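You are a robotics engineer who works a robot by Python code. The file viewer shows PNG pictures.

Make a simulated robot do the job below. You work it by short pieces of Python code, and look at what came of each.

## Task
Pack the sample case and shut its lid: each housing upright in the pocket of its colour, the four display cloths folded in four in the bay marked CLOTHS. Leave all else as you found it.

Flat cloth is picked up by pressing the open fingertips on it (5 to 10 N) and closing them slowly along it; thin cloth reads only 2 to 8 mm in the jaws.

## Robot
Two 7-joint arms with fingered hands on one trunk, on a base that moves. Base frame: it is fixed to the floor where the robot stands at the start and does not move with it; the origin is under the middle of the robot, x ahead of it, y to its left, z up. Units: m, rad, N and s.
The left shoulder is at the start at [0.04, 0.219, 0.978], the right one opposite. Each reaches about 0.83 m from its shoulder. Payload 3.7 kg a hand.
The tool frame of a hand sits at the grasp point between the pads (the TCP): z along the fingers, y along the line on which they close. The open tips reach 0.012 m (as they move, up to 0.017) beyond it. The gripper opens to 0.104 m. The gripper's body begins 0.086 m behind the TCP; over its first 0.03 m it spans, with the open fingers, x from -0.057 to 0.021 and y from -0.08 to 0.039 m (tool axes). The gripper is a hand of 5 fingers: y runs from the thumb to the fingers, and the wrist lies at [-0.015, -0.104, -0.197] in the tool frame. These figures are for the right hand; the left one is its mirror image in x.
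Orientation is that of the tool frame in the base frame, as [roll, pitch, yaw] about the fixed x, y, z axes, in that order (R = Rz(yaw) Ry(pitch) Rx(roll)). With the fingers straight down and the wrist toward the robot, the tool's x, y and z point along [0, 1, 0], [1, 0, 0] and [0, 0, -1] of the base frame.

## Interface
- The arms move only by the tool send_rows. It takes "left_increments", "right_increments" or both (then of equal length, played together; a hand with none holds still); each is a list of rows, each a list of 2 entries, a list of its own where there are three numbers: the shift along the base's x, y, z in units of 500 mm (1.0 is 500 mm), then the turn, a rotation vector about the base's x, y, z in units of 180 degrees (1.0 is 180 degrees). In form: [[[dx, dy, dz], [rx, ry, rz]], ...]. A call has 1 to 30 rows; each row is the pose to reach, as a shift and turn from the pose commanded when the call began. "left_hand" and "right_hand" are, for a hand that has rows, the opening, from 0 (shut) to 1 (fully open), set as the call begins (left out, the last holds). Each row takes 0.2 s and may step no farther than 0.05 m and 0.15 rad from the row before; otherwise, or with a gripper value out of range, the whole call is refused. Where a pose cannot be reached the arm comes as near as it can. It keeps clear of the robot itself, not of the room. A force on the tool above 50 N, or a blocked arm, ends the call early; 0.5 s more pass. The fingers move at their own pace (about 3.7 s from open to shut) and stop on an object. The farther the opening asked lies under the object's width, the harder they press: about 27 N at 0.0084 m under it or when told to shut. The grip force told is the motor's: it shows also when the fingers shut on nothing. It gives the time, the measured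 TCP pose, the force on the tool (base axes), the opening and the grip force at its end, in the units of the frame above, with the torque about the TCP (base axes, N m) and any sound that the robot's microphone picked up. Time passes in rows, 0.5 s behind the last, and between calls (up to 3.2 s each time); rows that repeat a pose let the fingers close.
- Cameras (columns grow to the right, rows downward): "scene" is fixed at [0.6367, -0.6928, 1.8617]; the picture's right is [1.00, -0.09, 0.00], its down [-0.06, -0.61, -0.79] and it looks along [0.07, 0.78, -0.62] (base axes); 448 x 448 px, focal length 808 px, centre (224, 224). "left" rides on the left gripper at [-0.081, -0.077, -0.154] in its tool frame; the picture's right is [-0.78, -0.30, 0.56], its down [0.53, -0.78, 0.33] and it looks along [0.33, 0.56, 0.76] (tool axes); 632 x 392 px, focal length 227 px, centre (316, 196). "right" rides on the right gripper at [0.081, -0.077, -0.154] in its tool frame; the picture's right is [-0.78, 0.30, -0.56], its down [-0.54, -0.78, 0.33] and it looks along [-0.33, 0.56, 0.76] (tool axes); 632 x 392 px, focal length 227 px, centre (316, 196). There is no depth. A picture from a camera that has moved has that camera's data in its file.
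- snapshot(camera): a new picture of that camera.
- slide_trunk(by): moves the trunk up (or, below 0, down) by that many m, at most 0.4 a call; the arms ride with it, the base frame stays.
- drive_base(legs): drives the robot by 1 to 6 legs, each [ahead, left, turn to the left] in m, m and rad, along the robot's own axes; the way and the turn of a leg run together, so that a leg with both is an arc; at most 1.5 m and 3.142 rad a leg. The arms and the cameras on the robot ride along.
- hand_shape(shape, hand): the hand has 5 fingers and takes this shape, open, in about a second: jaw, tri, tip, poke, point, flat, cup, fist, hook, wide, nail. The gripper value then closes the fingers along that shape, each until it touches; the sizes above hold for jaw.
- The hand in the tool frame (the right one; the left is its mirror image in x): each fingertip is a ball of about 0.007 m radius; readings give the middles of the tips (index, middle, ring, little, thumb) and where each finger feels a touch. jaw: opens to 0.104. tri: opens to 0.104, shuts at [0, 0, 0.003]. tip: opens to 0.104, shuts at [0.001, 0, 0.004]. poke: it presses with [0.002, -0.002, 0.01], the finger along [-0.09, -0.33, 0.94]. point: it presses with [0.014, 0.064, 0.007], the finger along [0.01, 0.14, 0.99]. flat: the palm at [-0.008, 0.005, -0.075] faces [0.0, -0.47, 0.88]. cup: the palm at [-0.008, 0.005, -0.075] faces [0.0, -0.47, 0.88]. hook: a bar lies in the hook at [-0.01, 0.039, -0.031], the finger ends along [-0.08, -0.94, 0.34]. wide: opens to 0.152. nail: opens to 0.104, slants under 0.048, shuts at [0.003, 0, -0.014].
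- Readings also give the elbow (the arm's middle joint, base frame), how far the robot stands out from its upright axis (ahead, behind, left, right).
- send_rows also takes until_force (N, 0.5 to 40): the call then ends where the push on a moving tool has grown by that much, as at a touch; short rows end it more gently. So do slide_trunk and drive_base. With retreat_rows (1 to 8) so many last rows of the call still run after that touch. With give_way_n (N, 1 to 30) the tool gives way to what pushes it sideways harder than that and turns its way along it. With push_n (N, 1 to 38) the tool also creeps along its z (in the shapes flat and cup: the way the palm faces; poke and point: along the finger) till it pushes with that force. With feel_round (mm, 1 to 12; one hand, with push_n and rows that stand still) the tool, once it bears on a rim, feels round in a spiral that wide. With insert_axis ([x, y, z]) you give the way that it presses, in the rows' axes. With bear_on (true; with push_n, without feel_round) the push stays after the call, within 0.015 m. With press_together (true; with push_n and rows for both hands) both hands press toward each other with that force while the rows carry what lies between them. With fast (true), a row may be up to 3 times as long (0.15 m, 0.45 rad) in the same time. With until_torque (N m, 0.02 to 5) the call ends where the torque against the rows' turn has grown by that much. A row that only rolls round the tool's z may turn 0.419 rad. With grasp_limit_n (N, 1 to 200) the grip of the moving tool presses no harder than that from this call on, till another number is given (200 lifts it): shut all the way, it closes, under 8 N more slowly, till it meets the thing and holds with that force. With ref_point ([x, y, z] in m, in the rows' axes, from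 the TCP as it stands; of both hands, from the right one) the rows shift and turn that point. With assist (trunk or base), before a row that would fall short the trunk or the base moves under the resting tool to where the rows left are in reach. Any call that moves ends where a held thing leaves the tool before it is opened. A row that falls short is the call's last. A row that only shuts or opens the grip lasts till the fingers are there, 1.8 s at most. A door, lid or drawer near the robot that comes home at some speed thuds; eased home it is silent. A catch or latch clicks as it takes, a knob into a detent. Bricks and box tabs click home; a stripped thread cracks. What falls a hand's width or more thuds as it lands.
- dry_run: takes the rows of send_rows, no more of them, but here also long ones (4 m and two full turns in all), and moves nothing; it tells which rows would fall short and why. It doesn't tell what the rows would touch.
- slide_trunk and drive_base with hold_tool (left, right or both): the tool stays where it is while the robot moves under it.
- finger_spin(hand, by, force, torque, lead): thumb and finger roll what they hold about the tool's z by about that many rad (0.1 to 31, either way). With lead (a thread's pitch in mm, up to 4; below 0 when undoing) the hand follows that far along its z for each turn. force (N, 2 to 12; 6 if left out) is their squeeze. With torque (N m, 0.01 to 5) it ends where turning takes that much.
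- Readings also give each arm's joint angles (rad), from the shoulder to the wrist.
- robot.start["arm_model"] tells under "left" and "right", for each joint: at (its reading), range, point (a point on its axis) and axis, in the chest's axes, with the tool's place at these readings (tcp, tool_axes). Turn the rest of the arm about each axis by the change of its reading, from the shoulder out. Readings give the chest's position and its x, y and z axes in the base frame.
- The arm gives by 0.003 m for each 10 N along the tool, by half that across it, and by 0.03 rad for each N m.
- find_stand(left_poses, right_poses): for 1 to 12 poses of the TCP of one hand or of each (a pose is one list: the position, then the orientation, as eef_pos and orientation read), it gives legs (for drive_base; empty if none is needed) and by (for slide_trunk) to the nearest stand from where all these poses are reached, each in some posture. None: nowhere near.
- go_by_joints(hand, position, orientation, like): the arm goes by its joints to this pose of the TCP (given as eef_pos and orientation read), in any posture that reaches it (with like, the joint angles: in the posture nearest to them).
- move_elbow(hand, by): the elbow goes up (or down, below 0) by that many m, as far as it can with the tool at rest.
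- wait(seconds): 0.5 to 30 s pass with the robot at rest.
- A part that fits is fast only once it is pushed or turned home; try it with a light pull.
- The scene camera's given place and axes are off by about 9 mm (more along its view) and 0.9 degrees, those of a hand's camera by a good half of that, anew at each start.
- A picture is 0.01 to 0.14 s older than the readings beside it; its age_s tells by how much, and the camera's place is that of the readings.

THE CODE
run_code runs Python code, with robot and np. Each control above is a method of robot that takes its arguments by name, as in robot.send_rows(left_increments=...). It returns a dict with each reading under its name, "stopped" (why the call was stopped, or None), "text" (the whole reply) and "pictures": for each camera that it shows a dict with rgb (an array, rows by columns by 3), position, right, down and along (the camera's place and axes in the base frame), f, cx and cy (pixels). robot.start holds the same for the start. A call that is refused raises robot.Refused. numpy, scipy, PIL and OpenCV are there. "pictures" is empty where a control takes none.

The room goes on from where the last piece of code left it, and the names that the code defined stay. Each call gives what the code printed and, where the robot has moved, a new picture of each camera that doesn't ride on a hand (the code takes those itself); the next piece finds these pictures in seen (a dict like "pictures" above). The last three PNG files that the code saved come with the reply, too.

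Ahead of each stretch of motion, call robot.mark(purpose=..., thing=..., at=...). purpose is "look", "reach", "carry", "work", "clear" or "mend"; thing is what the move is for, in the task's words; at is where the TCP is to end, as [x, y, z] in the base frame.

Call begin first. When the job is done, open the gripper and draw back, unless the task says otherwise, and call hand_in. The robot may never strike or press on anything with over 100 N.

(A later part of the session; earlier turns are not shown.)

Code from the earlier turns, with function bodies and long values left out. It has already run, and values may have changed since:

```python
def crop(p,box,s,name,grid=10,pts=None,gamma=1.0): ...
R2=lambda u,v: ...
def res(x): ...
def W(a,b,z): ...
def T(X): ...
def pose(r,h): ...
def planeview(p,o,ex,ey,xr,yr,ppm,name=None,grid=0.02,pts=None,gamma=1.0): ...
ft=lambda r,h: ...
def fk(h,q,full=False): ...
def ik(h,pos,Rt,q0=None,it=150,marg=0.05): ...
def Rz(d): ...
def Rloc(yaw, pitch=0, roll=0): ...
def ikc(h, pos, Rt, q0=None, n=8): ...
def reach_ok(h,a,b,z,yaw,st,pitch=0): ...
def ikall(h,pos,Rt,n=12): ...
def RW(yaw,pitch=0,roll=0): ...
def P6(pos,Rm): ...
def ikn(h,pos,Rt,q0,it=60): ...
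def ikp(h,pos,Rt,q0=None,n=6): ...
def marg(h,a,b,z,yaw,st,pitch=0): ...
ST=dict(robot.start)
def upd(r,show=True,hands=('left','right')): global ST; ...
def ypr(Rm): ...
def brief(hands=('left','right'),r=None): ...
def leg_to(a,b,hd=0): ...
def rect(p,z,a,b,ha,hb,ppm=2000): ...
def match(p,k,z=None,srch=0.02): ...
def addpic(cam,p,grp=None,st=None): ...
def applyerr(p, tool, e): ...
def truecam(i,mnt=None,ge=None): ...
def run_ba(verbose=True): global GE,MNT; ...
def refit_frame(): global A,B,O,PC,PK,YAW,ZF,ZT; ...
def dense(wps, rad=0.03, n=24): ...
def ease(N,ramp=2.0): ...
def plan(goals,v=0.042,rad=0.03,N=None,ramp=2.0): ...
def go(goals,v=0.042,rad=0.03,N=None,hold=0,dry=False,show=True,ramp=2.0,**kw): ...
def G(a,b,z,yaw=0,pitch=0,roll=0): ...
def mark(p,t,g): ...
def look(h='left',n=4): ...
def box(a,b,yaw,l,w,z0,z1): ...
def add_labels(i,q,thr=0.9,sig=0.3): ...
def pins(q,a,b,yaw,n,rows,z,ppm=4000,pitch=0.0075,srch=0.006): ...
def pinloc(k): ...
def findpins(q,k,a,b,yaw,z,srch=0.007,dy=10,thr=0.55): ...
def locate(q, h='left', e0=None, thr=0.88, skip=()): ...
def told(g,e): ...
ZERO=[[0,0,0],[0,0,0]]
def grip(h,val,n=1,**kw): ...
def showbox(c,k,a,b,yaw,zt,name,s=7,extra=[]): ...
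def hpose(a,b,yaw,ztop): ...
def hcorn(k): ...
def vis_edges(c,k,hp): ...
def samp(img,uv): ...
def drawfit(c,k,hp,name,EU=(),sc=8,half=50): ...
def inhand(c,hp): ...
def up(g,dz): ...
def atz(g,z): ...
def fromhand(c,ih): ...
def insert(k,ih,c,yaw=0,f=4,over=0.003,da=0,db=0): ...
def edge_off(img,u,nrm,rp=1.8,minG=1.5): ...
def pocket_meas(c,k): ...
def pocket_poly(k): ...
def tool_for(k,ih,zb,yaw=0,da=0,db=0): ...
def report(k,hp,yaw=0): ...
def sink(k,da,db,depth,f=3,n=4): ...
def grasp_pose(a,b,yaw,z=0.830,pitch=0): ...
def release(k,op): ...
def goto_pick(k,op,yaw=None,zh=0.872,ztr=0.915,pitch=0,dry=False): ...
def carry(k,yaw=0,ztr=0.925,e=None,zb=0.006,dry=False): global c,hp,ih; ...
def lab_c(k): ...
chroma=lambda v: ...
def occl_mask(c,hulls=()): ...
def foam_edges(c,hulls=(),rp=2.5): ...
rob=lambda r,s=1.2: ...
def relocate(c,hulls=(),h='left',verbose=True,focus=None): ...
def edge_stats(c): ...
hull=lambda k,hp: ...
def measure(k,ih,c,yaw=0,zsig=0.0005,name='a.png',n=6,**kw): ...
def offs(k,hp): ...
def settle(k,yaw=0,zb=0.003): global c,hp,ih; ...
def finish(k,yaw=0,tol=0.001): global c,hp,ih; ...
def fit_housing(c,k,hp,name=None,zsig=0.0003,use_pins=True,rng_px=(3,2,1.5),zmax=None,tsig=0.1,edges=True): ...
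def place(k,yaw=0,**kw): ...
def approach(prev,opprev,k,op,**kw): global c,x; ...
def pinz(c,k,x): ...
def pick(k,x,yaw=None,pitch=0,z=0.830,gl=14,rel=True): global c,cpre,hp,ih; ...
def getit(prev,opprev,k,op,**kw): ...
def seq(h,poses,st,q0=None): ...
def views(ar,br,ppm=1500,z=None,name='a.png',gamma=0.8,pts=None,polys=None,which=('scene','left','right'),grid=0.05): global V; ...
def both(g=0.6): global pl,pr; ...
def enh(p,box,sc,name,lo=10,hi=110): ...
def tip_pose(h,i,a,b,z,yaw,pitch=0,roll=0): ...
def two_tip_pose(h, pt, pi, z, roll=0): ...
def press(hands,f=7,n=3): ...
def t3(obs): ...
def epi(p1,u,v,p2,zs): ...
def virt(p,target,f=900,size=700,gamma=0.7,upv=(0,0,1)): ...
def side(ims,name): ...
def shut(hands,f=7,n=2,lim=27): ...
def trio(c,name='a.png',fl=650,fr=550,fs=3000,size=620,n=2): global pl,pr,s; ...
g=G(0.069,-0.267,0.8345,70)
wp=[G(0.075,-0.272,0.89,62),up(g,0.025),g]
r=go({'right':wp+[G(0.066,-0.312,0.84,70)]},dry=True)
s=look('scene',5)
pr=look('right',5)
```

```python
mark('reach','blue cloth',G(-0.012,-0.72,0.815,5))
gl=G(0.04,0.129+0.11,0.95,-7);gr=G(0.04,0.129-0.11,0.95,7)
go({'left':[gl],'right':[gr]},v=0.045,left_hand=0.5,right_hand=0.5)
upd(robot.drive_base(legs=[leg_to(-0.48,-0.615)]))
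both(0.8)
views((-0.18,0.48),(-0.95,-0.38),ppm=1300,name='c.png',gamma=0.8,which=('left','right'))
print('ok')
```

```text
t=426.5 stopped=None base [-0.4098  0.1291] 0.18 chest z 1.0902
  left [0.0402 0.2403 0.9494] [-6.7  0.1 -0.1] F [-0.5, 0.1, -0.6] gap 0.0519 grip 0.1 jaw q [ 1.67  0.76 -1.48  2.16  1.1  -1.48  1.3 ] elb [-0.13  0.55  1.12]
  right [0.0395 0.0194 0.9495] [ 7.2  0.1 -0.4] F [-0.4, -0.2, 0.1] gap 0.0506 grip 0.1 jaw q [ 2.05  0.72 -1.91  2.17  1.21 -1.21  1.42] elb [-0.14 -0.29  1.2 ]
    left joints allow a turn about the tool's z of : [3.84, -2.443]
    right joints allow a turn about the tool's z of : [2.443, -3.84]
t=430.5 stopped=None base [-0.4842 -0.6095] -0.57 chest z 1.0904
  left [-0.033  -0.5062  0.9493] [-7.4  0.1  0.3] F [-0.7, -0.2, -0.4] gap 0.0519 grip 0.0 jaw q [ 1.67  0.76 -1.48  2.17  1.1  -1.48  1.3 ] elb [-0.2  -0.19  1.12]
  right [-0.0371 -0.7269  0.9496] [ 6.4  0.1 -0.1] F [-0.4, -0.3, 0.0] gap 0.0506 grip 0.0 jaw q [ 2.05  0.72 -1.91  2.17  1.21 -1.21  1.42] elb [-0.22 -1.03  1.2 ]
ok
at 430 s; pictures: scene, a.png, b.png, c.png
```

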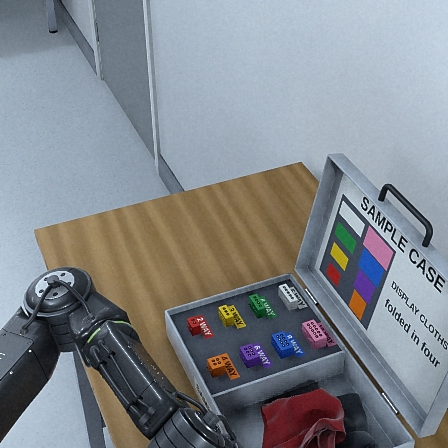

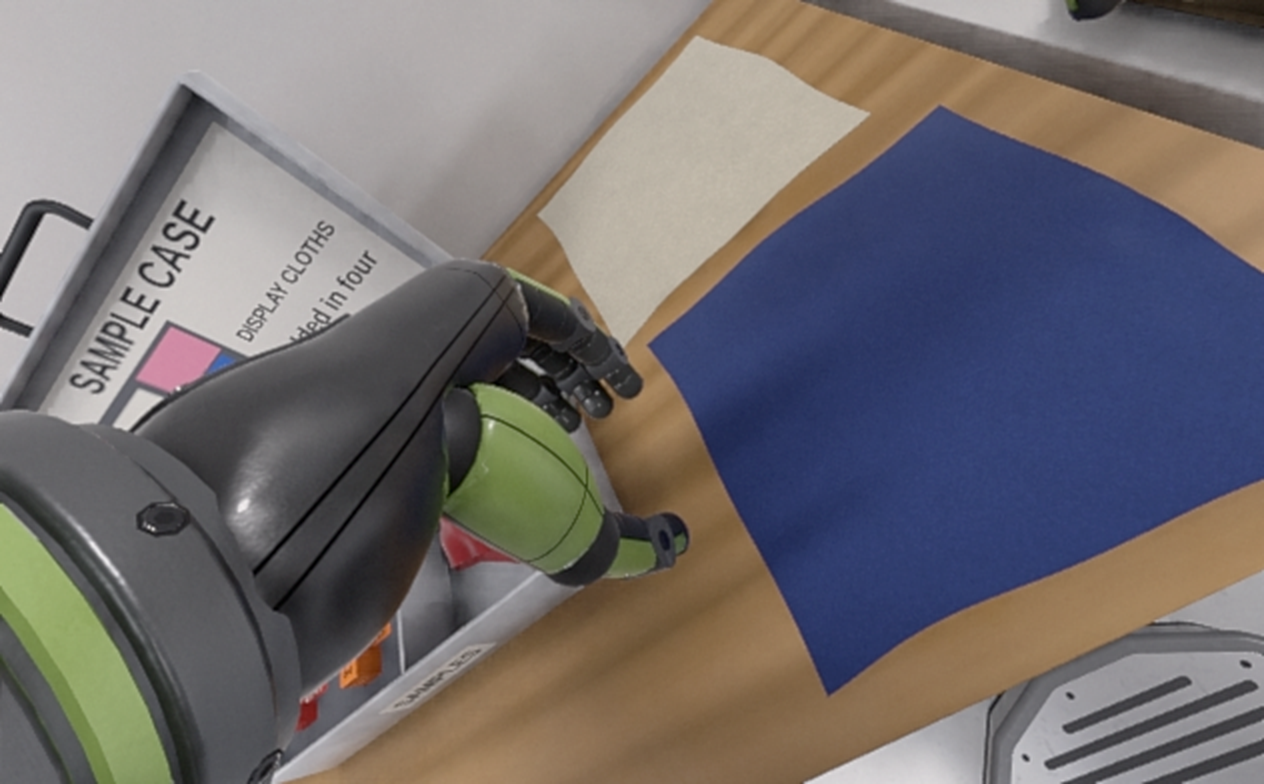

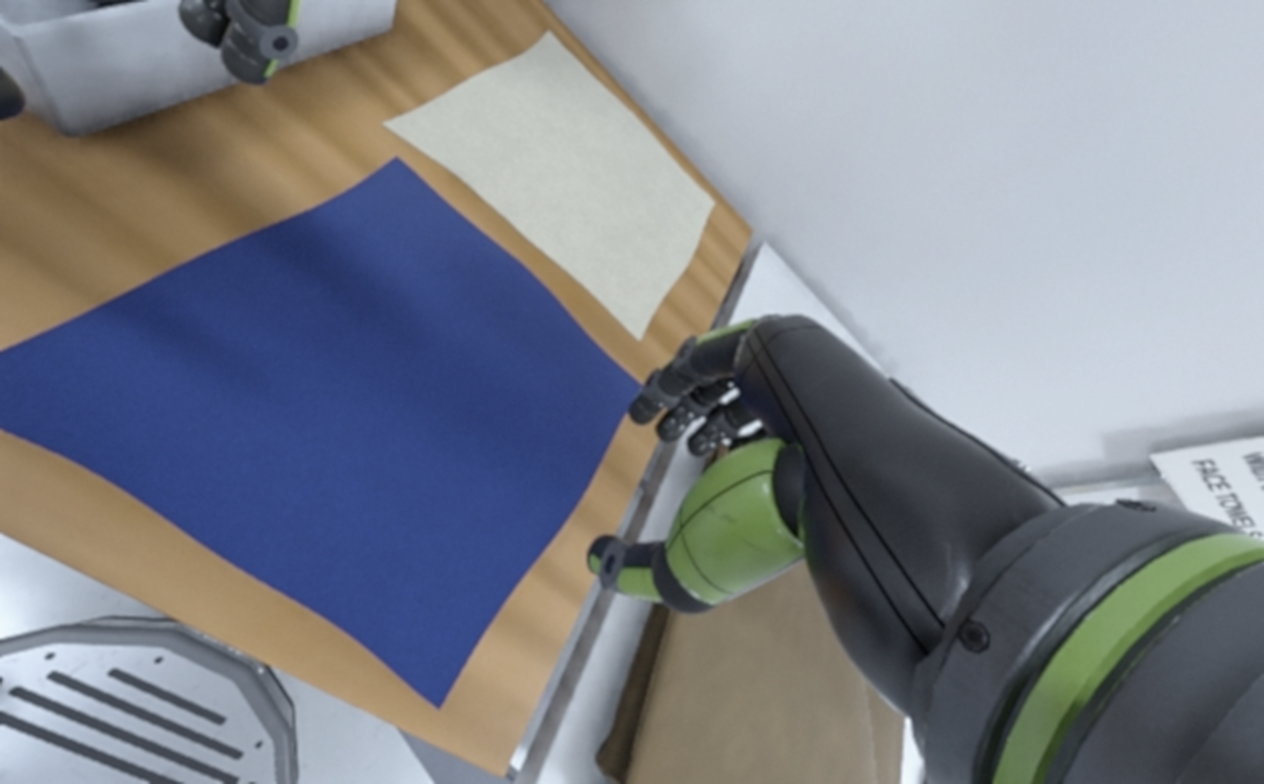

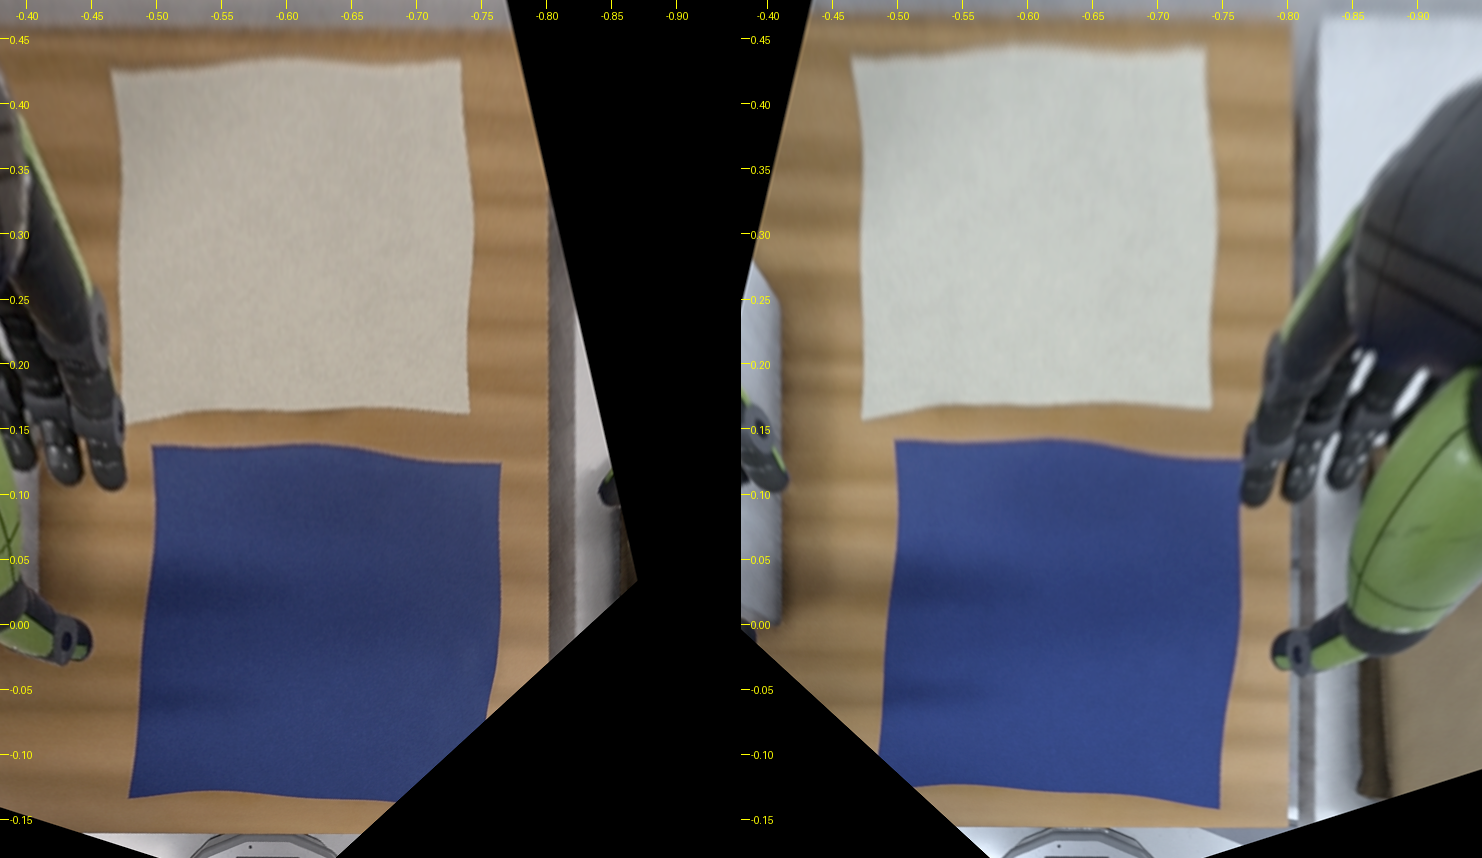

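```python
st=(-0.484,-0.6095,1.09)
path=[(-0.012,0.811,0),(-0.03,0.91,-8),(-0.15,0.945,-25),(-0.11,0.918,-25),(0.03,0.863,-25),(0.095,0.833,-25),(0.12,0.84,-20)]
print('L',seq('left',[(a,-0.525,z,-8,p) for a,z,p in path],st))
print('R',seq('right',[(a,-0.73,z,4,p) for a,z,p in path],st))
for p in (0,-25):
    cl=W(0,-0.525,0.9)+RW(-8,p,0)@np.array([-0.081,-0.077,-0.154]);cr=W(0,-0.73,0.9)+RW(5,p,0)@np.array([0.081,-0.077,-0.154]);print(p,T(cl),T(cr))
print('mid pinch near L far R',seq('left',[(0.01,-0.55,0.88,-50),(0.01,-0.627,0.811,-90),(0.01,-0.627,0.95,-90)],st),seq('right',[(0.10,-0.70,0.88,50),(0.105,-0.627,0.811,90),(0.105,-0.627,0.95,90)],st))
for st2 in [(-0.43,-0.40,1.09),(-0.42,-0.36,1.09)]:
  print(st2,'near L',seq('left',[(0.07,-0.46,0.95,-45),(0.07,-0.46,0.95,-90),(0.07,-0.36,0.91,-90),(0.07,-0.26,0.86,-90)],st2),'far R',seq('right',[(0.165,-0.46,0.95,45),(0.165,-0.46,0.95,90),(0.165,-0.36,0.91,90),(0.165,-0.26,0.86,90)],st2))
  print(st2,'far L',seq('left',[(0.165,-0.46,0.95,-45),(0.165,-0.46,0.95,-90),(0.165,-0.36,0.91,-90),(0.165,-0.26,0.86,-90)],st2),'near R',seq('right',[(0.07,-0.46,0.95,45),(0.07,-0.46,0.95,90),(0.07,-0.36,0.91,90),(0.07,-0.26,0.86,90)],st2))
```

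```text
L  0.49(4) 0.50(4) 0.33(4) 0.46(4) 0.71(6) 0.69(2) 0.69(2)
R  0.45(4) 0.46(4) 0.29(4) 0.41(4) 0.70(6) 0.72(6) 0.76(6)
0 [-0.08752366 -0.59449538  1.054     ] [-0.08376661 -0.65601922  1.054     ]
-25 [-0.01592974 -0.60455725  1.07211301] [-0.01174421 -0.64971808  1.07211301]
mid pinch near L far R  0.69(4) 0.79(2) 0.79(2)  0.95(3) 0.60(2) 0.61(2)
(-0.43, -0.4, 1.09) near L  0.73(2) 0.67(2) 0.83(6) 0.81(6) far R  0.89(2) 0.61(6) 0.44(2) XX19(2)
(-0.43, -0.4, 1.09) far L  0.58(2) 0.35(2) 0.66(2) 0.65(6) near R  0.70(4) 0.77(6) 0.73(2) 0.43(2)
(-0.42, -0.36, 1.09) near L  0.62(2) 0.57(2) 0.86(2) 0.86(6) far R  0.97(3) 0.60(6) 0.60(2) 0.27(2)
(-0.42, -0.36, 1.09) far L  0.48(2) 0.26(2) 0.60(2) 0.71(6) near R  0.64(4) 0.76(6) 0.85(2) 0.58(2)
at 430 s; pictures: none, as the robot has not moved
```

```python
gl=G(-0.0105,-0.522,0.8145,-8);gr=G(-0.022,-0.731,0.8145,3)
mark('reach','blue cloth',gr)
go({'left':[up(gl,0.04),gl],'right':[up(gr,0.04),gr]},v=0.035,left_hand=0.46,right_hand=0.46)
for h in('left','right'): print(np.round([T(x) for x in ft(ST,h)],4)[[0,1,4]].tolist())
press(['left','right'],6,3)
shut(['left','right'],6,lim=16)
both(0.8)
print('ok')
```

```text
t=432.6 stopped=None base [-0.4873 -0.6096] -0.34 chest z 1.0897
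  left [-0.0105 -0.5206  0.8147] [-7.8 -0.   0.1] F [-0.5, 0.4, -0.4] gap 0.0475 grip 0.0 jaw q [ 1.4   0.68 -1.65  2.05  0.74 -1.3   1.37] elb [-0.19 -0.21  1.05]
  right [-0.0218 -0.7293  0.8147] [ 3.1 -0.2  0. ] F [-0.2, -0.3, -0.1] gap 0.0482 grip 0.1 jaw q [ 1.74  0.66 -2.05  2.1   0.8  -1.14  1.65] elb [-0.19 -1.01  1.13]
    left joints allow a turn about the tool's z of : [3.84, -1.92]
    right joints allow a turn about the tool's z of : [1.745, -0.698]
[[0.019, -0.5311, 0.8107], [0.0207, -0.5133, 0.8107], [-0.0421, -0.5163, 0.8119]]
[[0.0082, -0.7217, 0.8101], [0.01, -0.7386, 0.8117], [-0.0537, -0.7311, 0.8109]]
t=433.7 stopped=None base [-0.4873 -0.6096] -0.34 chest z 1.0902
  left [-0.0094 -0.5216  0.8122] [-7.9 -0.   0.1] F [-0.8, 0.7, 7.0] gap 0.0482 grip 0.0 jaw q [ 1.4   0.68 -1.65  2.04  0.73 -1.3   1.37] elb [-0.18 -0.21  1.04]
  right [-0.0218 -0.7289  0.8105] [ 2.9 -0.1  0. ] F [-0.1, -1.2, 5.7] gap 0.0484 grip 0.0 jaw q [ 1.73  0.66 -2.05  2.09  0.78 -1.13  1.66] elb [-0.19 -1.01  1.12]
    left_mean force : [-0.45, 0.46, 3.68]
    left_touch : [None, None, None, None, [-0.0025, -0.0359, 0.0119]]
    right_mean force : [-0.03, -0.43, 2.79]
    right_touch : [[0.01, 0.032, 0.0114], None, None, None, None]
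    left joints allow a turn about the tool's z of : [3.84, -1.92]
    right joints allow a turn about the tool's z of : [1.745, -0.698]
t=437.0 stopped=None base [-0.4872 -0.6096] -0.34 chest z 1.0902
  left [-0.0096 -0.5219  0.8134] [-8.1  0.3 -0.1] F [-0.2, -1.3, 5.5] gap 0.0 grip 16.1 jaw q [ 1.4   0.68 -1.64  2.04  0.73 -1.29  1.37] elb [-0.19 -0.21  1.04]
  right [-0.0212 -0.7278  0.8106] [ 3.1 -0.   0.1] F [-1.2, 1.2, 4.9] gap 0.0 grip 16.2 jaw q [ 1.73  0.66 -2.05  2.09  0.78 -1.13  1.66] elb [-0.19 -1.01  1.12]
    left_mean force : [-0.39, -1.21, 5.49]
    right_mean force : [-0.59, 0.36, 4.85]
    left joints allow a turn about the tool's z of : [3.84, -1.92]
    right joints allow a turn about the tool's z of : [1.745, -0.698]
left tips [-0.0026, 0.0042, 0.0043] [0.0113, 0.0003, 0.0048] thumb [0.0014, -0.0093, 0.0047]
right tips [0.0063, 0.0031, 0.0051] [-0.0114, 0.0039, 0.0038] thumb [-0.0017, -0.006, 0.0019]
ok
at 437 s; pictures: scene, a.png, b.png
```

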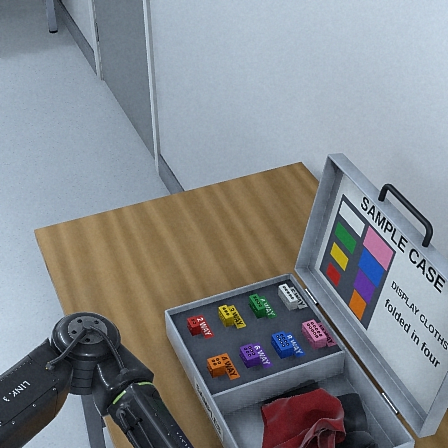

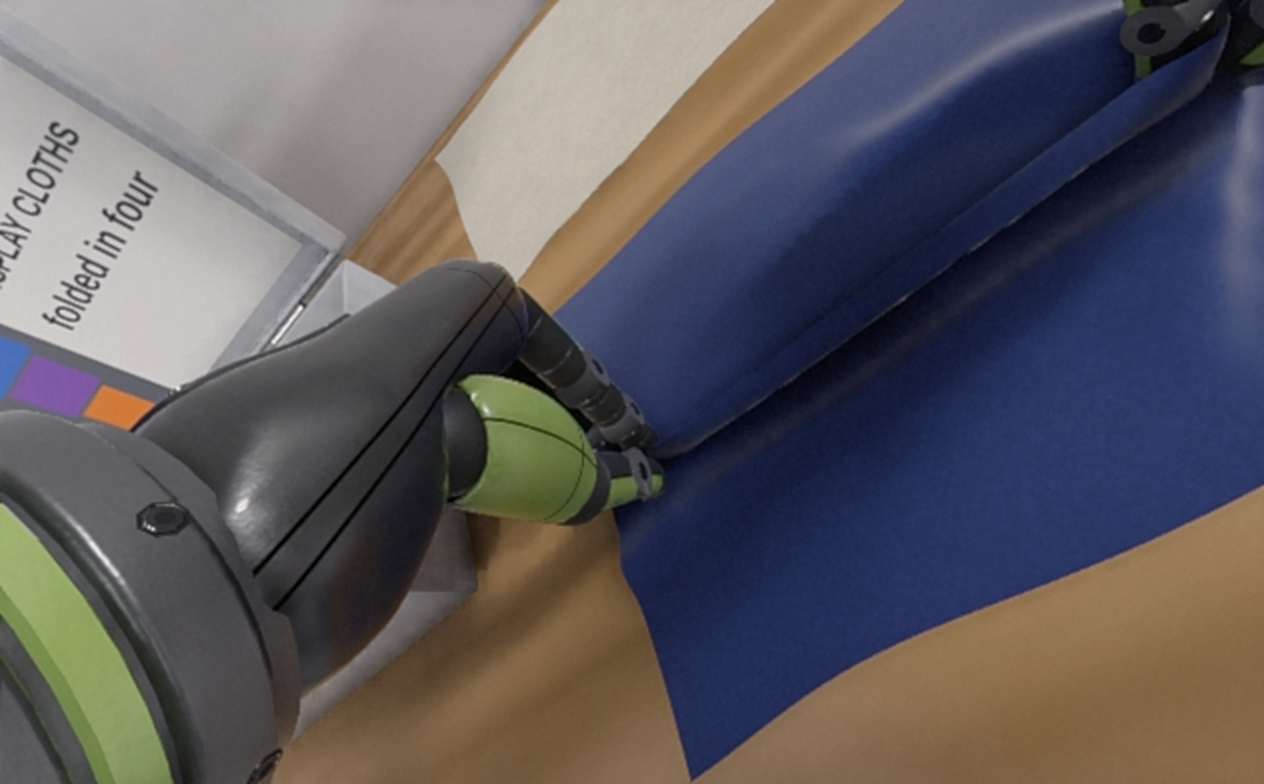

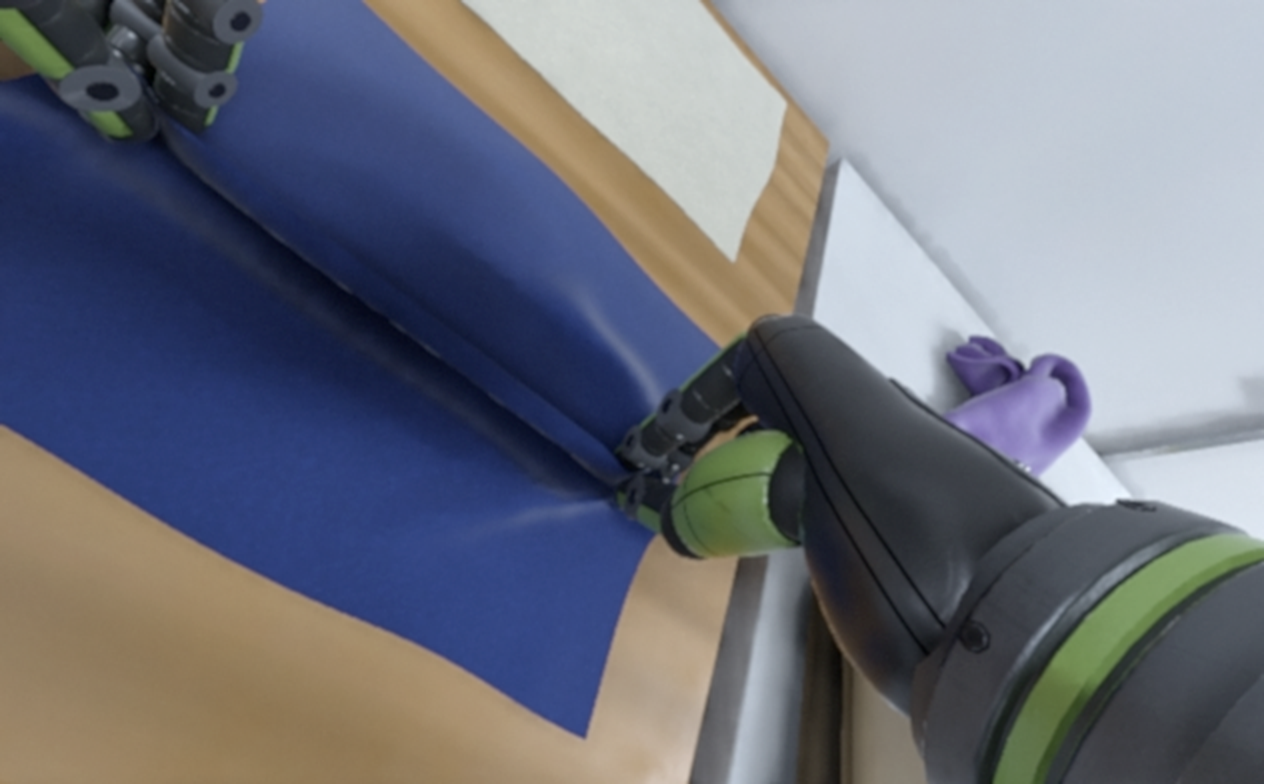

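```python
mark('work','blue cloth',G(0.095,-0.73,0.833,6,-25))
go({'left':[G(-0.018,-0.522,0.875,-8,-4)],'right':[G(-0.024,-0.729,0.875,5,-4)]},v=0.022)
both(0.8)
print(ST['left_fingertips'],ST['right_fingertips'])
```

```text
t=439.0 stopped=None base [-0.4873 -0.6096] -0.34 chest z 1.089
  left [-0.019  -0.5212  0.871 ] [-8.1 -4.1  0. ] F [-0.1, -2.3, -0.2] gap 0.0 grip 15.8 jaw q [ 1.51  0.68 -1.55  2.06  0.97 -1.4   1.29] elb [-0.18 -0.21  1.07]
  right [-0.0242 -0.731   0.8716] [ 4.8 -3.7 -0.2] F [-0.5, 2.3, -0.1] gap 0.0 grip 16.1 jaw q [ 1.89  0.69 -1.99  2.1   1.07 -1.14  1.47] elb [-0.2  -1.02  1.16]
    left joints allow a turn about the tool's z of : [3.665, -2.094]
    right joints allow a turn about the tool's z of : [2.269, -3.84]
[[-0.0025, 0.0049, 0.0037], [0.0113, 0.0003, 0.0048], [0.0279, -0.0001, -0.0002], [0.0421, 0.0013, -0.0117], [0.0012, -0.0091, 0.0039]] [[0.0058, 0.0037, 0.0039], [-0.0114, 0.0039, 0.0038], [-0.0291, 0.0006, 0.001], [-0.0429, 0.0002, -0.0121], [-0.0016, -0.0051, 0.002]]
at 439 s; pictures: scene, a.png, b.png
```

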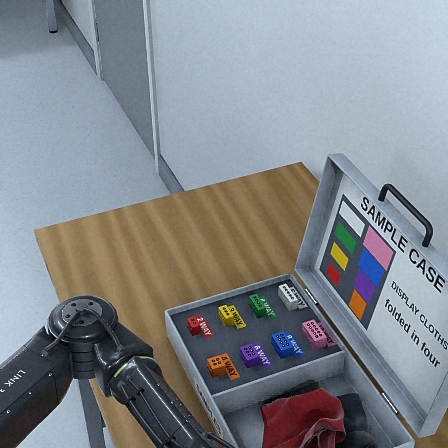

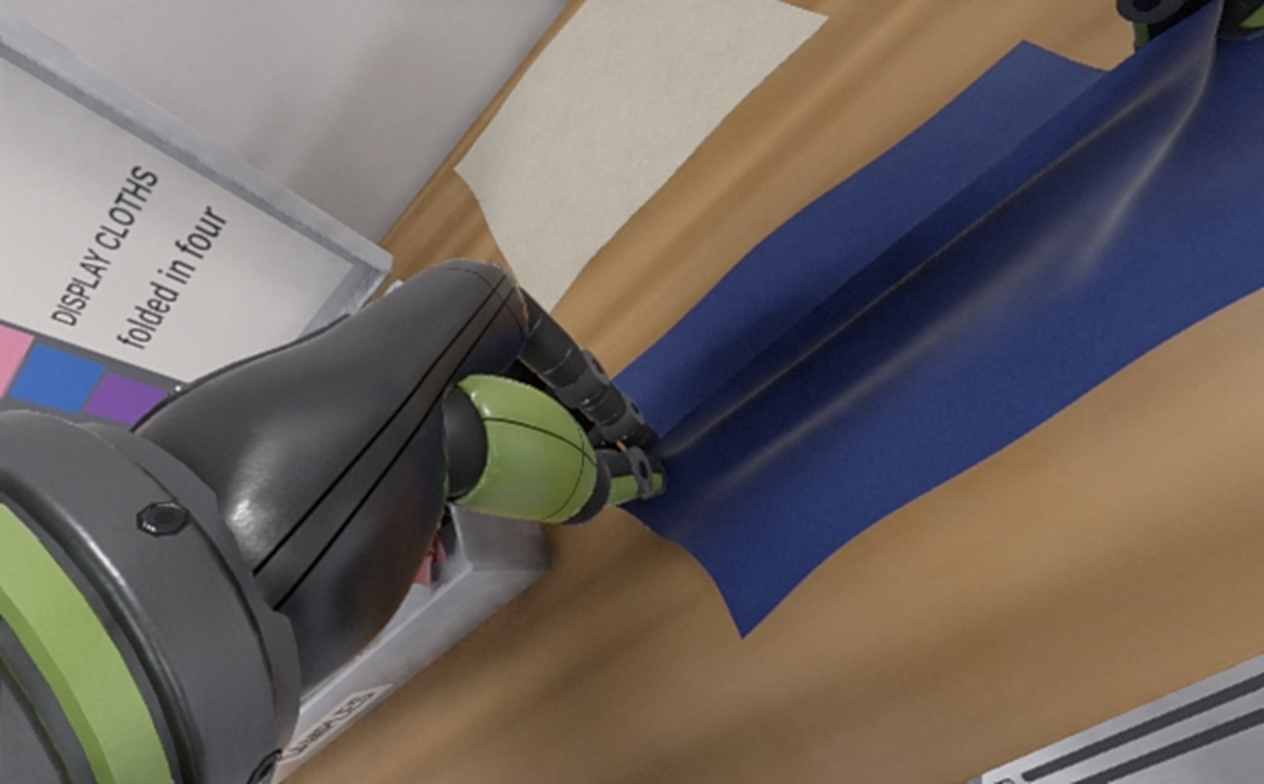

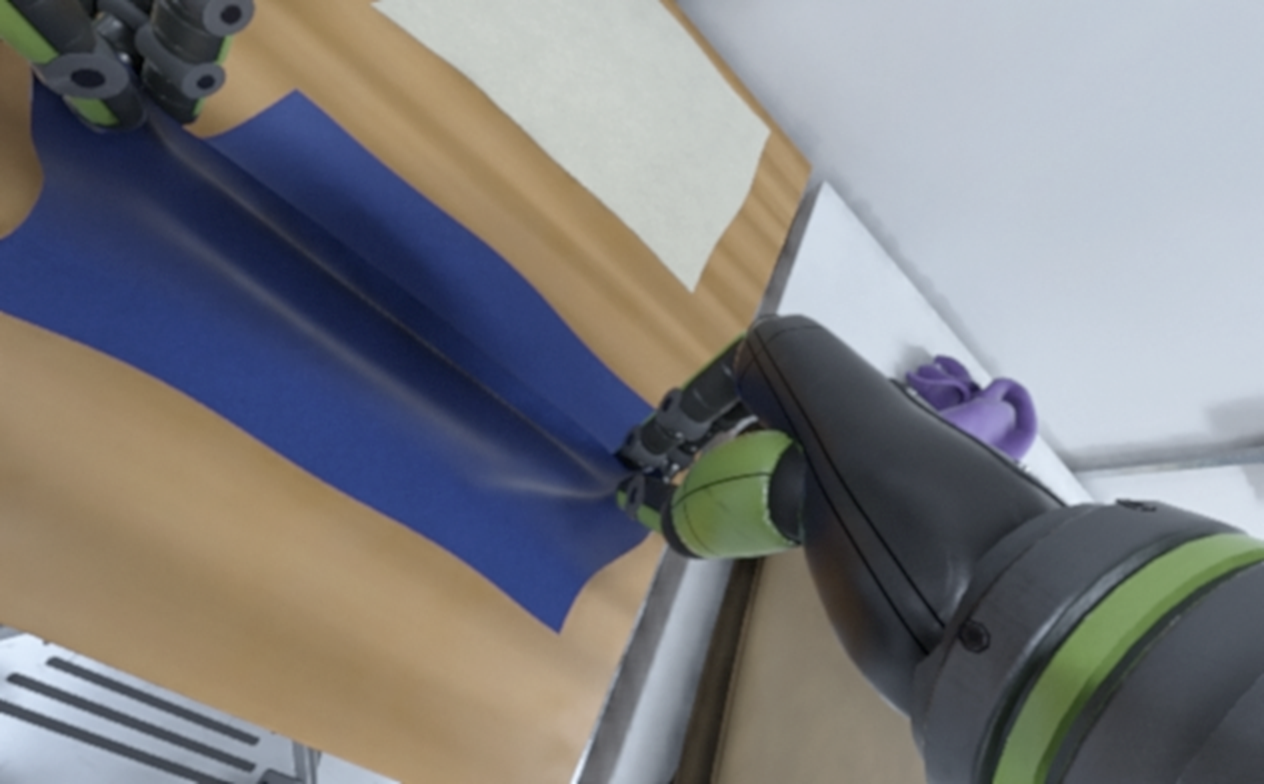

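```python
path=[(-0.04,0.925,-12),(-0.10,0.955,-22),(-0.15,0.945,-25),(-0.11,0.92,-25),(-0.04,0.894,-25),(0.03,0.864,-25),(0.09,0.834,-25)]
go({'left':[G(a,-0.521,z,-8,p,-4) for a,z,p in path],'right':[G(a,-0.7265,z,8,p,4) for a,z,p in path]},v=0.028,rad=0.025)
both(0.7)
views((-0.12,0.20),(-0.82,-0.43),ppm=2000,name='c.png',gamma=0.6,which=('left','right'),grid=0.02)
print('ok')
```

```text
t=443.5 stopped=None base [-0.4873 -0.6096] -0.34 chest z 1.0905
  left [ 0.0904 -0.5215  0.834 ] [ -7.9 -25.   -4. ] F [-0.5, 0.2, -0.4] gap 0.0 grip 15.7 jaw q [ 1.47  0.38 -1.49  1.16  1.38 -1.36  0.7 ] elb [-0.14 -0.3   1.06]
  right [ 0.09   -0.7272  0.8342] [  8.2 -25.4   4. ] F [-0.6, -0.5, 0.0] gap 0.0 grip 16.1 jaw q [ 1.68  0.38 -1.89  1.16  1.7  -1.15  0.65] elb [-0.15 -0.93  1.12]
    left joints allow a turn about the tool's z of : [1.047, -1.222]
    right joints allow a turn about the tool's z of : [1.222, -1.047]
ok
at 446 s; pictures: scene, a.png, b.png, c.png
```

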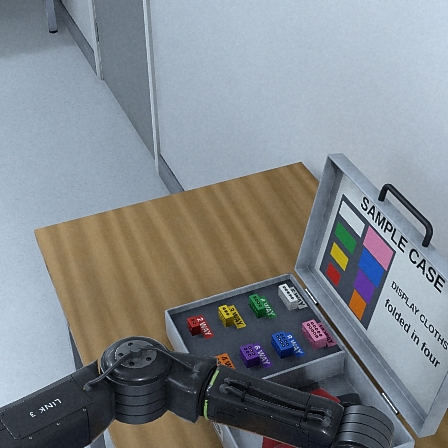

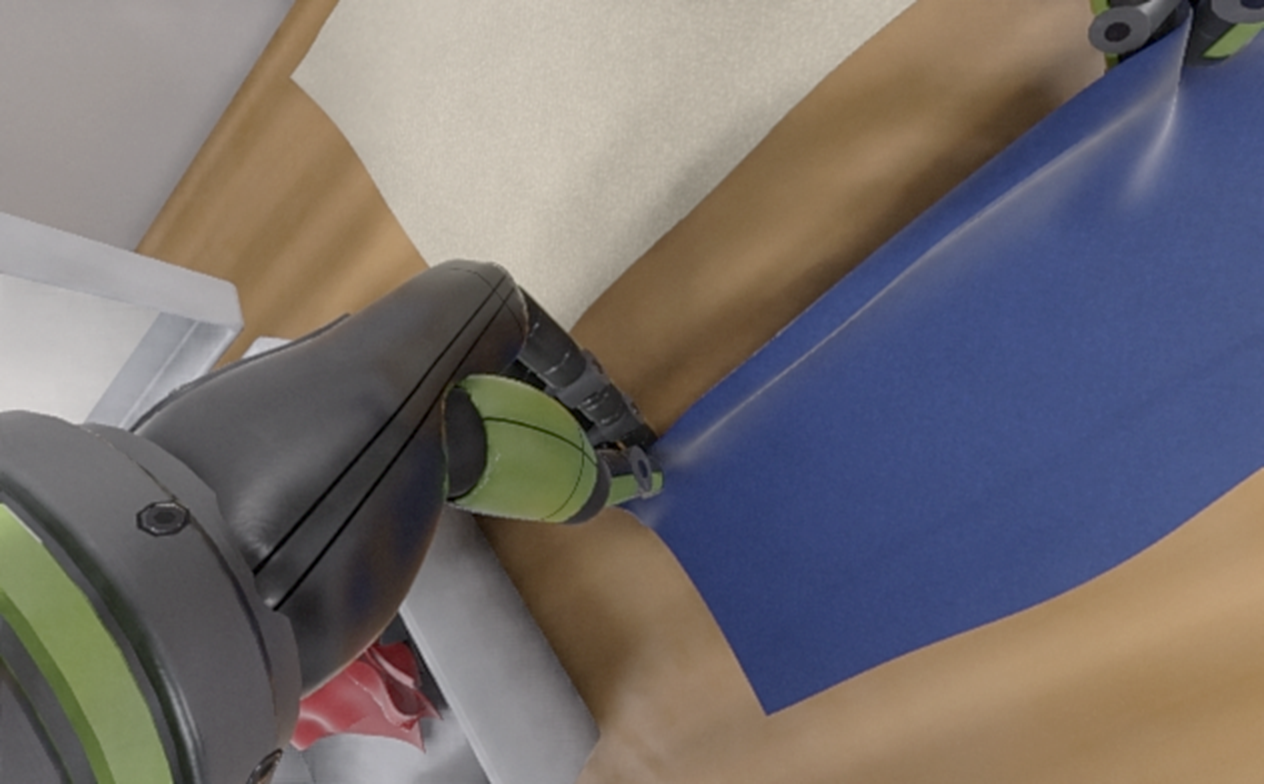

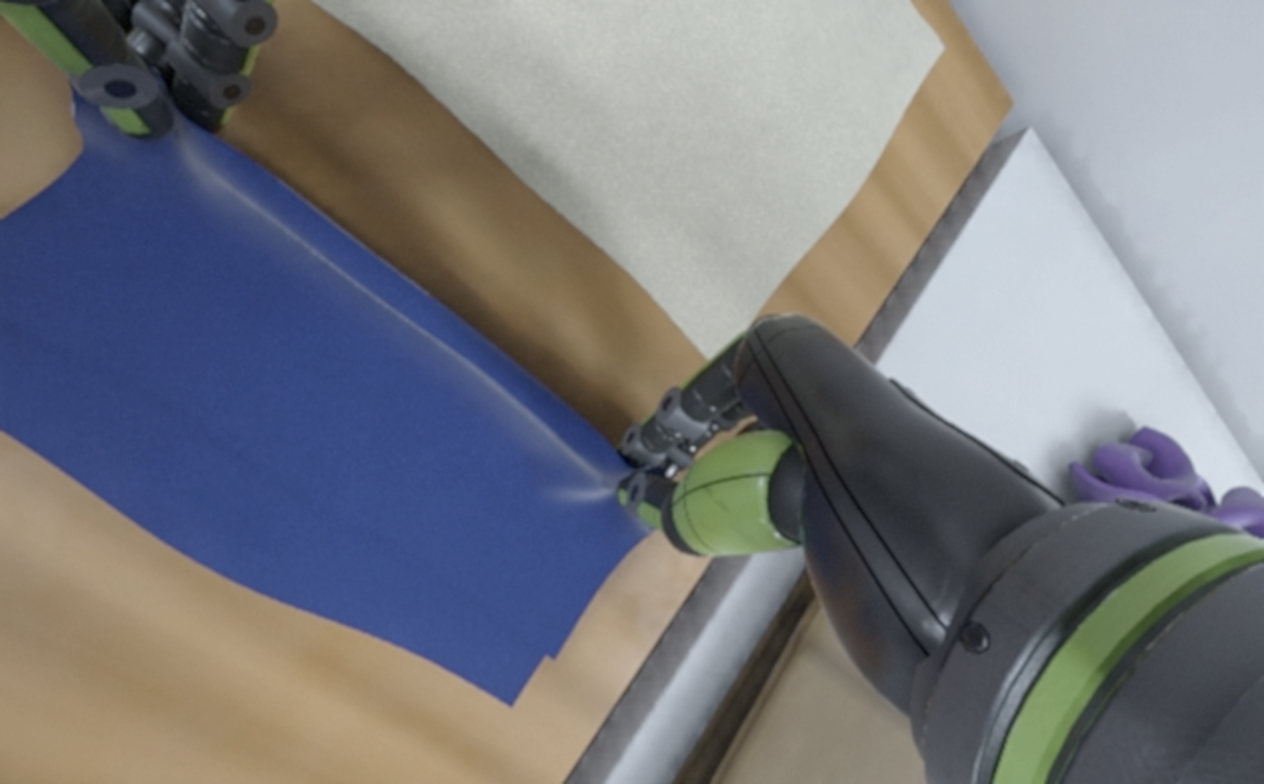

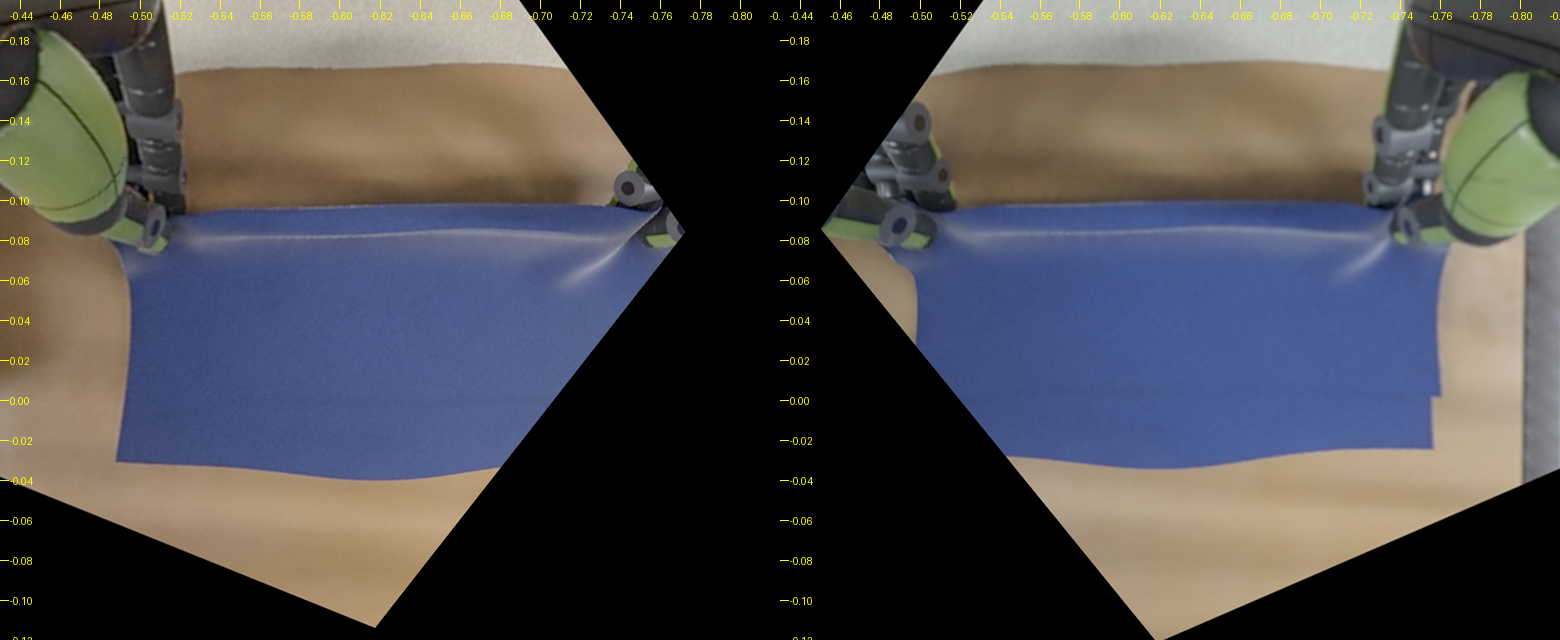

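```python
brief(r=ST)
both(0.7)
views((-0.12,0.3),(-0.85,-0.40),1400,name='c.png',which=('left','right'))
```

```text
t=443.5 stopped=None base [-0.4873 -0.6096] -0.34 chest z 1.0905
  left [ 0.0904 -0.5215  0.834 ] [ -7.9 -25.   -4. ] F [-0.5, 0.2, -0.4] gap 0.0 grip 15.7 jaw q [ 1.47  0.38 -1.49  1.16  1.38 -1.36  0.7 ] elb [-0.14 -0.3   1.06]
  right [ 0.09   -0.7272  0.8342] [  8.2 -25.4   4. ] F [-0.6, -0.5, 0.0] gap 0.0 grip 16.1 jaw q [ 1.68  0.38 -1.89  1.16  1.7  -1.15  0.65] elb [-0.15 -0.93  1.12]
    left joints allow a turn about the tool's z of : [1.047, -1.222]
    right joints allow a turn about the tool's z of : [1.222, -1.047]
    left_mean force : [-0.39, -1.21, 5.49]
    left_touch : [None, None, None, None, [-0.0025, -0.0359, 0.0119]]
    right_mean force : [-0.59, 0.36, 4.85]
    stopped in row 5 (left hand) : the force on the tool changed by as much as was asked; the commanded pose now lies on the row's line, as far along as the tool got
    stopped in row 3 (left hand) : the force on the tool changed by as much as was asked; the commanded pose now lies on the row's line, as far along as the tool got
    stopped in row 3 (right hand) : the force on the tool changed by as much as was asked; the commanded pose now lies on the row's line, as far along as the tool got
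    right_touch : [[0.01, 0.032, 0.0114], None, None, None, None]
    stopped in row 1 (right hand) : the held thing left the tool; the commanded pose is now the measured one
    right hand out of reach, approached as far as the arm can : row 12 (row 12: joint 4 at its end (1 is at the shoulder); short by 0.007 m and 0.035 rad)
at 446 s; pictures: a.png, b.png, c.png
```

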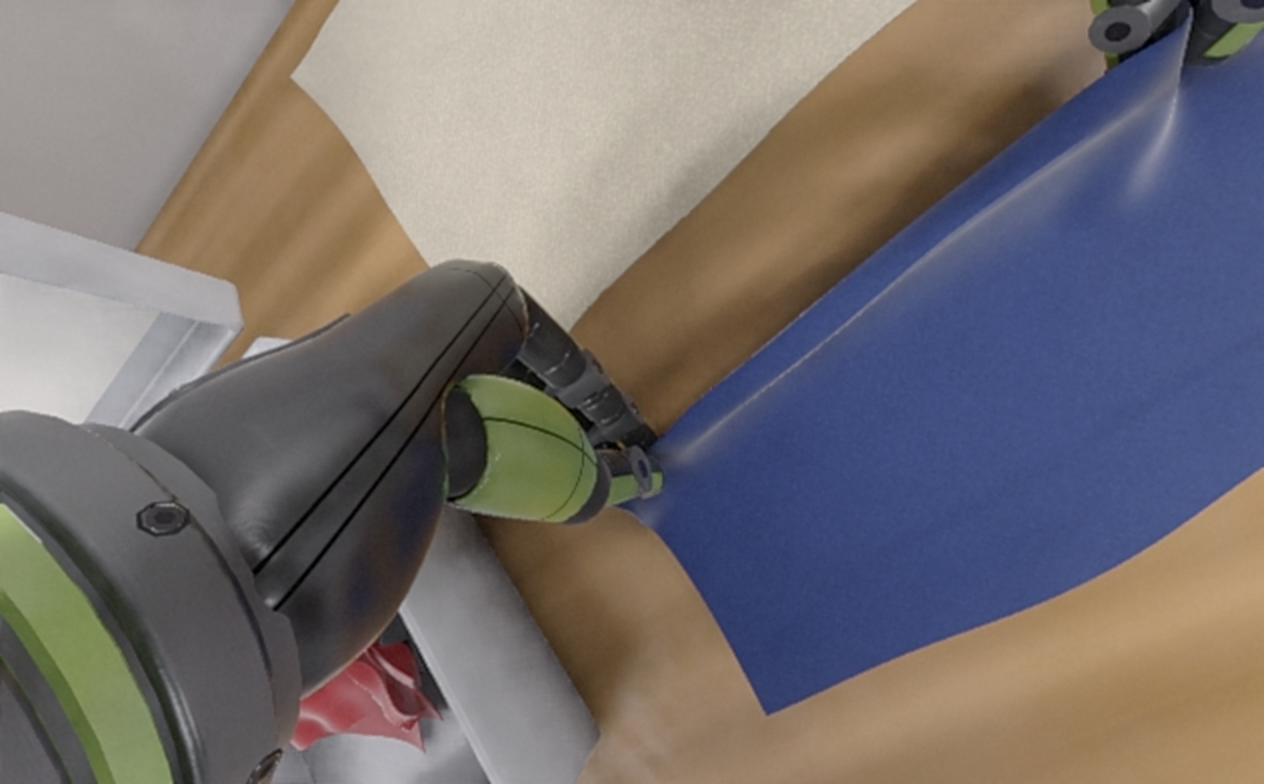

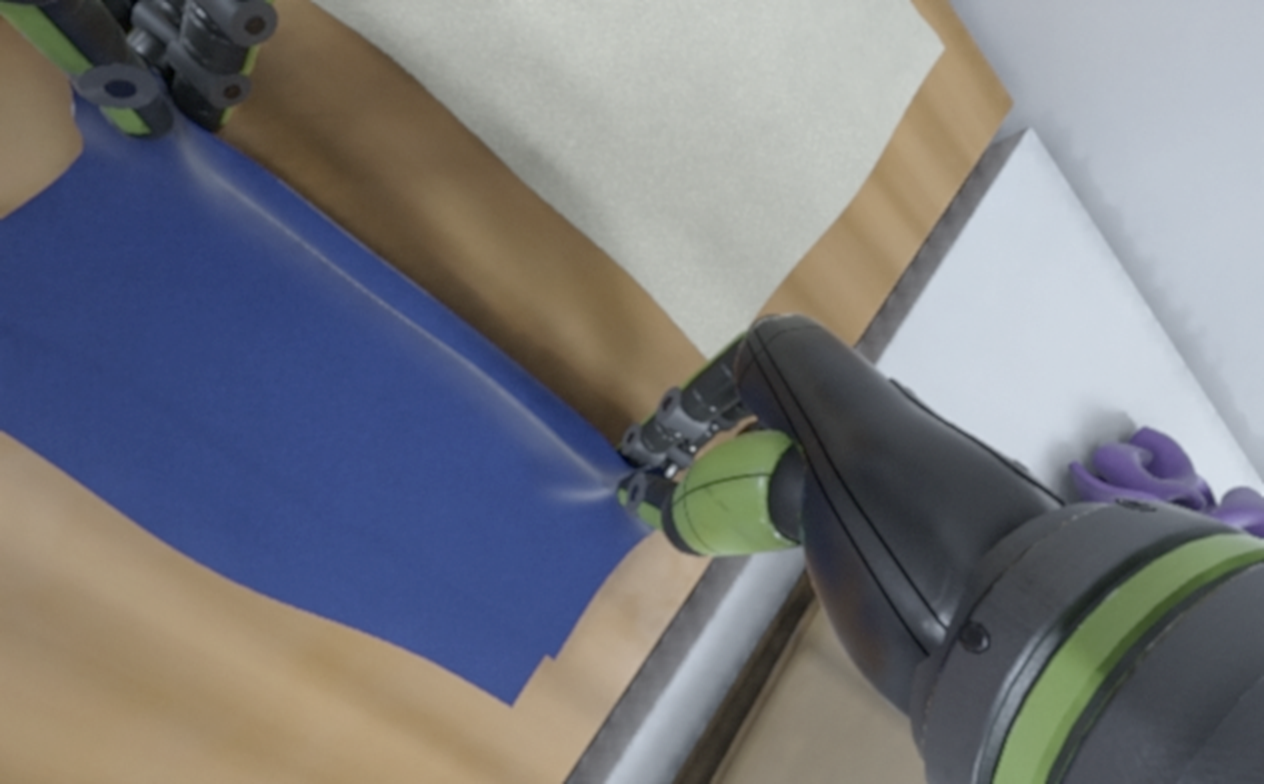

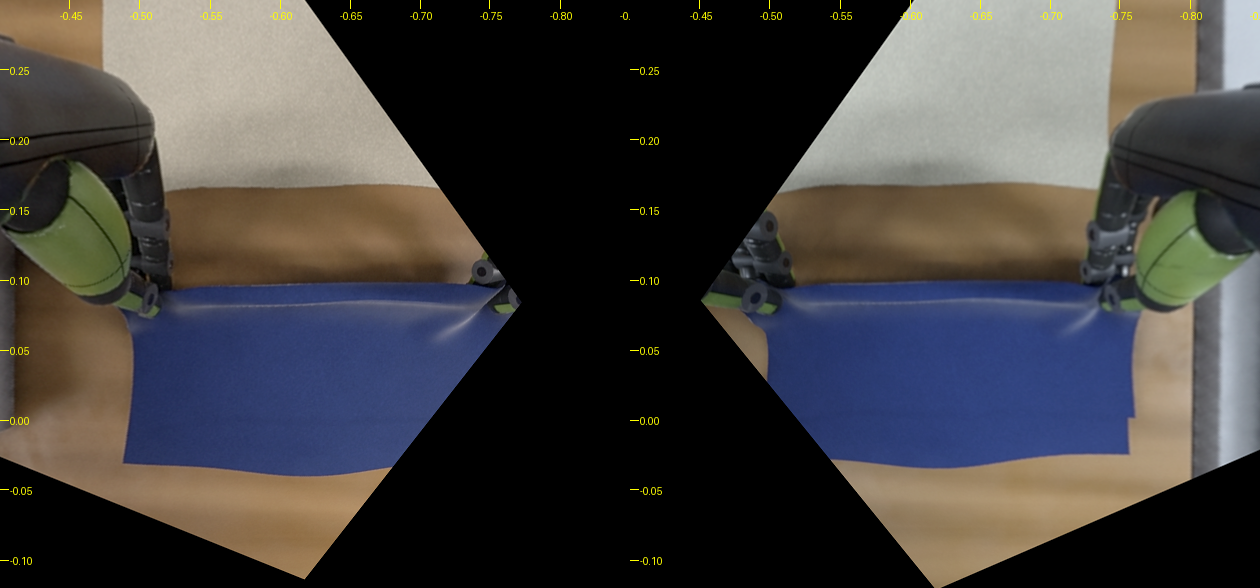

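```python
gl=G(0.125,-0.5215,0.845,-8,-25,-4);gr=G(0.125,-0.727,0.845,8,-25,4)
mark('clear','blue display cloth',gl)
go({'left':[G(0.096,-0.5215,0.826,-8,-25,-4),G(0.112,-0.5215,0.828,-8,-25,-4),gl],
    'right':[G(0.096,-0.727,0.826,8,-25,4),G(0.112,-0.727,0.828,8,-25,4),gr]},N=9,rad=0.008,left_hand=0.3,right_hand=0.3)
both(0.7)
views((-0.12,0.3),(-0.85,-0.40),1400,name='c.png',which=('left','right'))
```

```text
t=448.0 stopped=None base [-0.4873 -0.6096] -0.34 chest z 1.0905
  left [ 0.1257 -0.5218  0.8454] [ -7.9 -25.   -4.1] F [-0.5, 0.5, -0.3] gap 0.0319 grip 0.2 jaw q [ 1.49  0.26 -1.47  0.91  1.4  -1.37  0.55] elb [-0.13 -0.33  1.07]
  right [ 0.1247 -0.7269  0.844 ] [  8.3 -24.7   4.2] F [-0.1, -0.1, 0.0] gap 0.0308 grip 0.1 jaw q [ 1.65  0.29 -1.84  0.92  1.73 -1.2   0.5 ] elb [-0.14 -0.9   1.11]
    left joints allow a turn about the tool's z of : [0.698, -0.873]
    right joints allow a turn about the tool's z of : [1.047, -0.698]
at 448 s; pictures: scene, a.png, b.png, c.png
```

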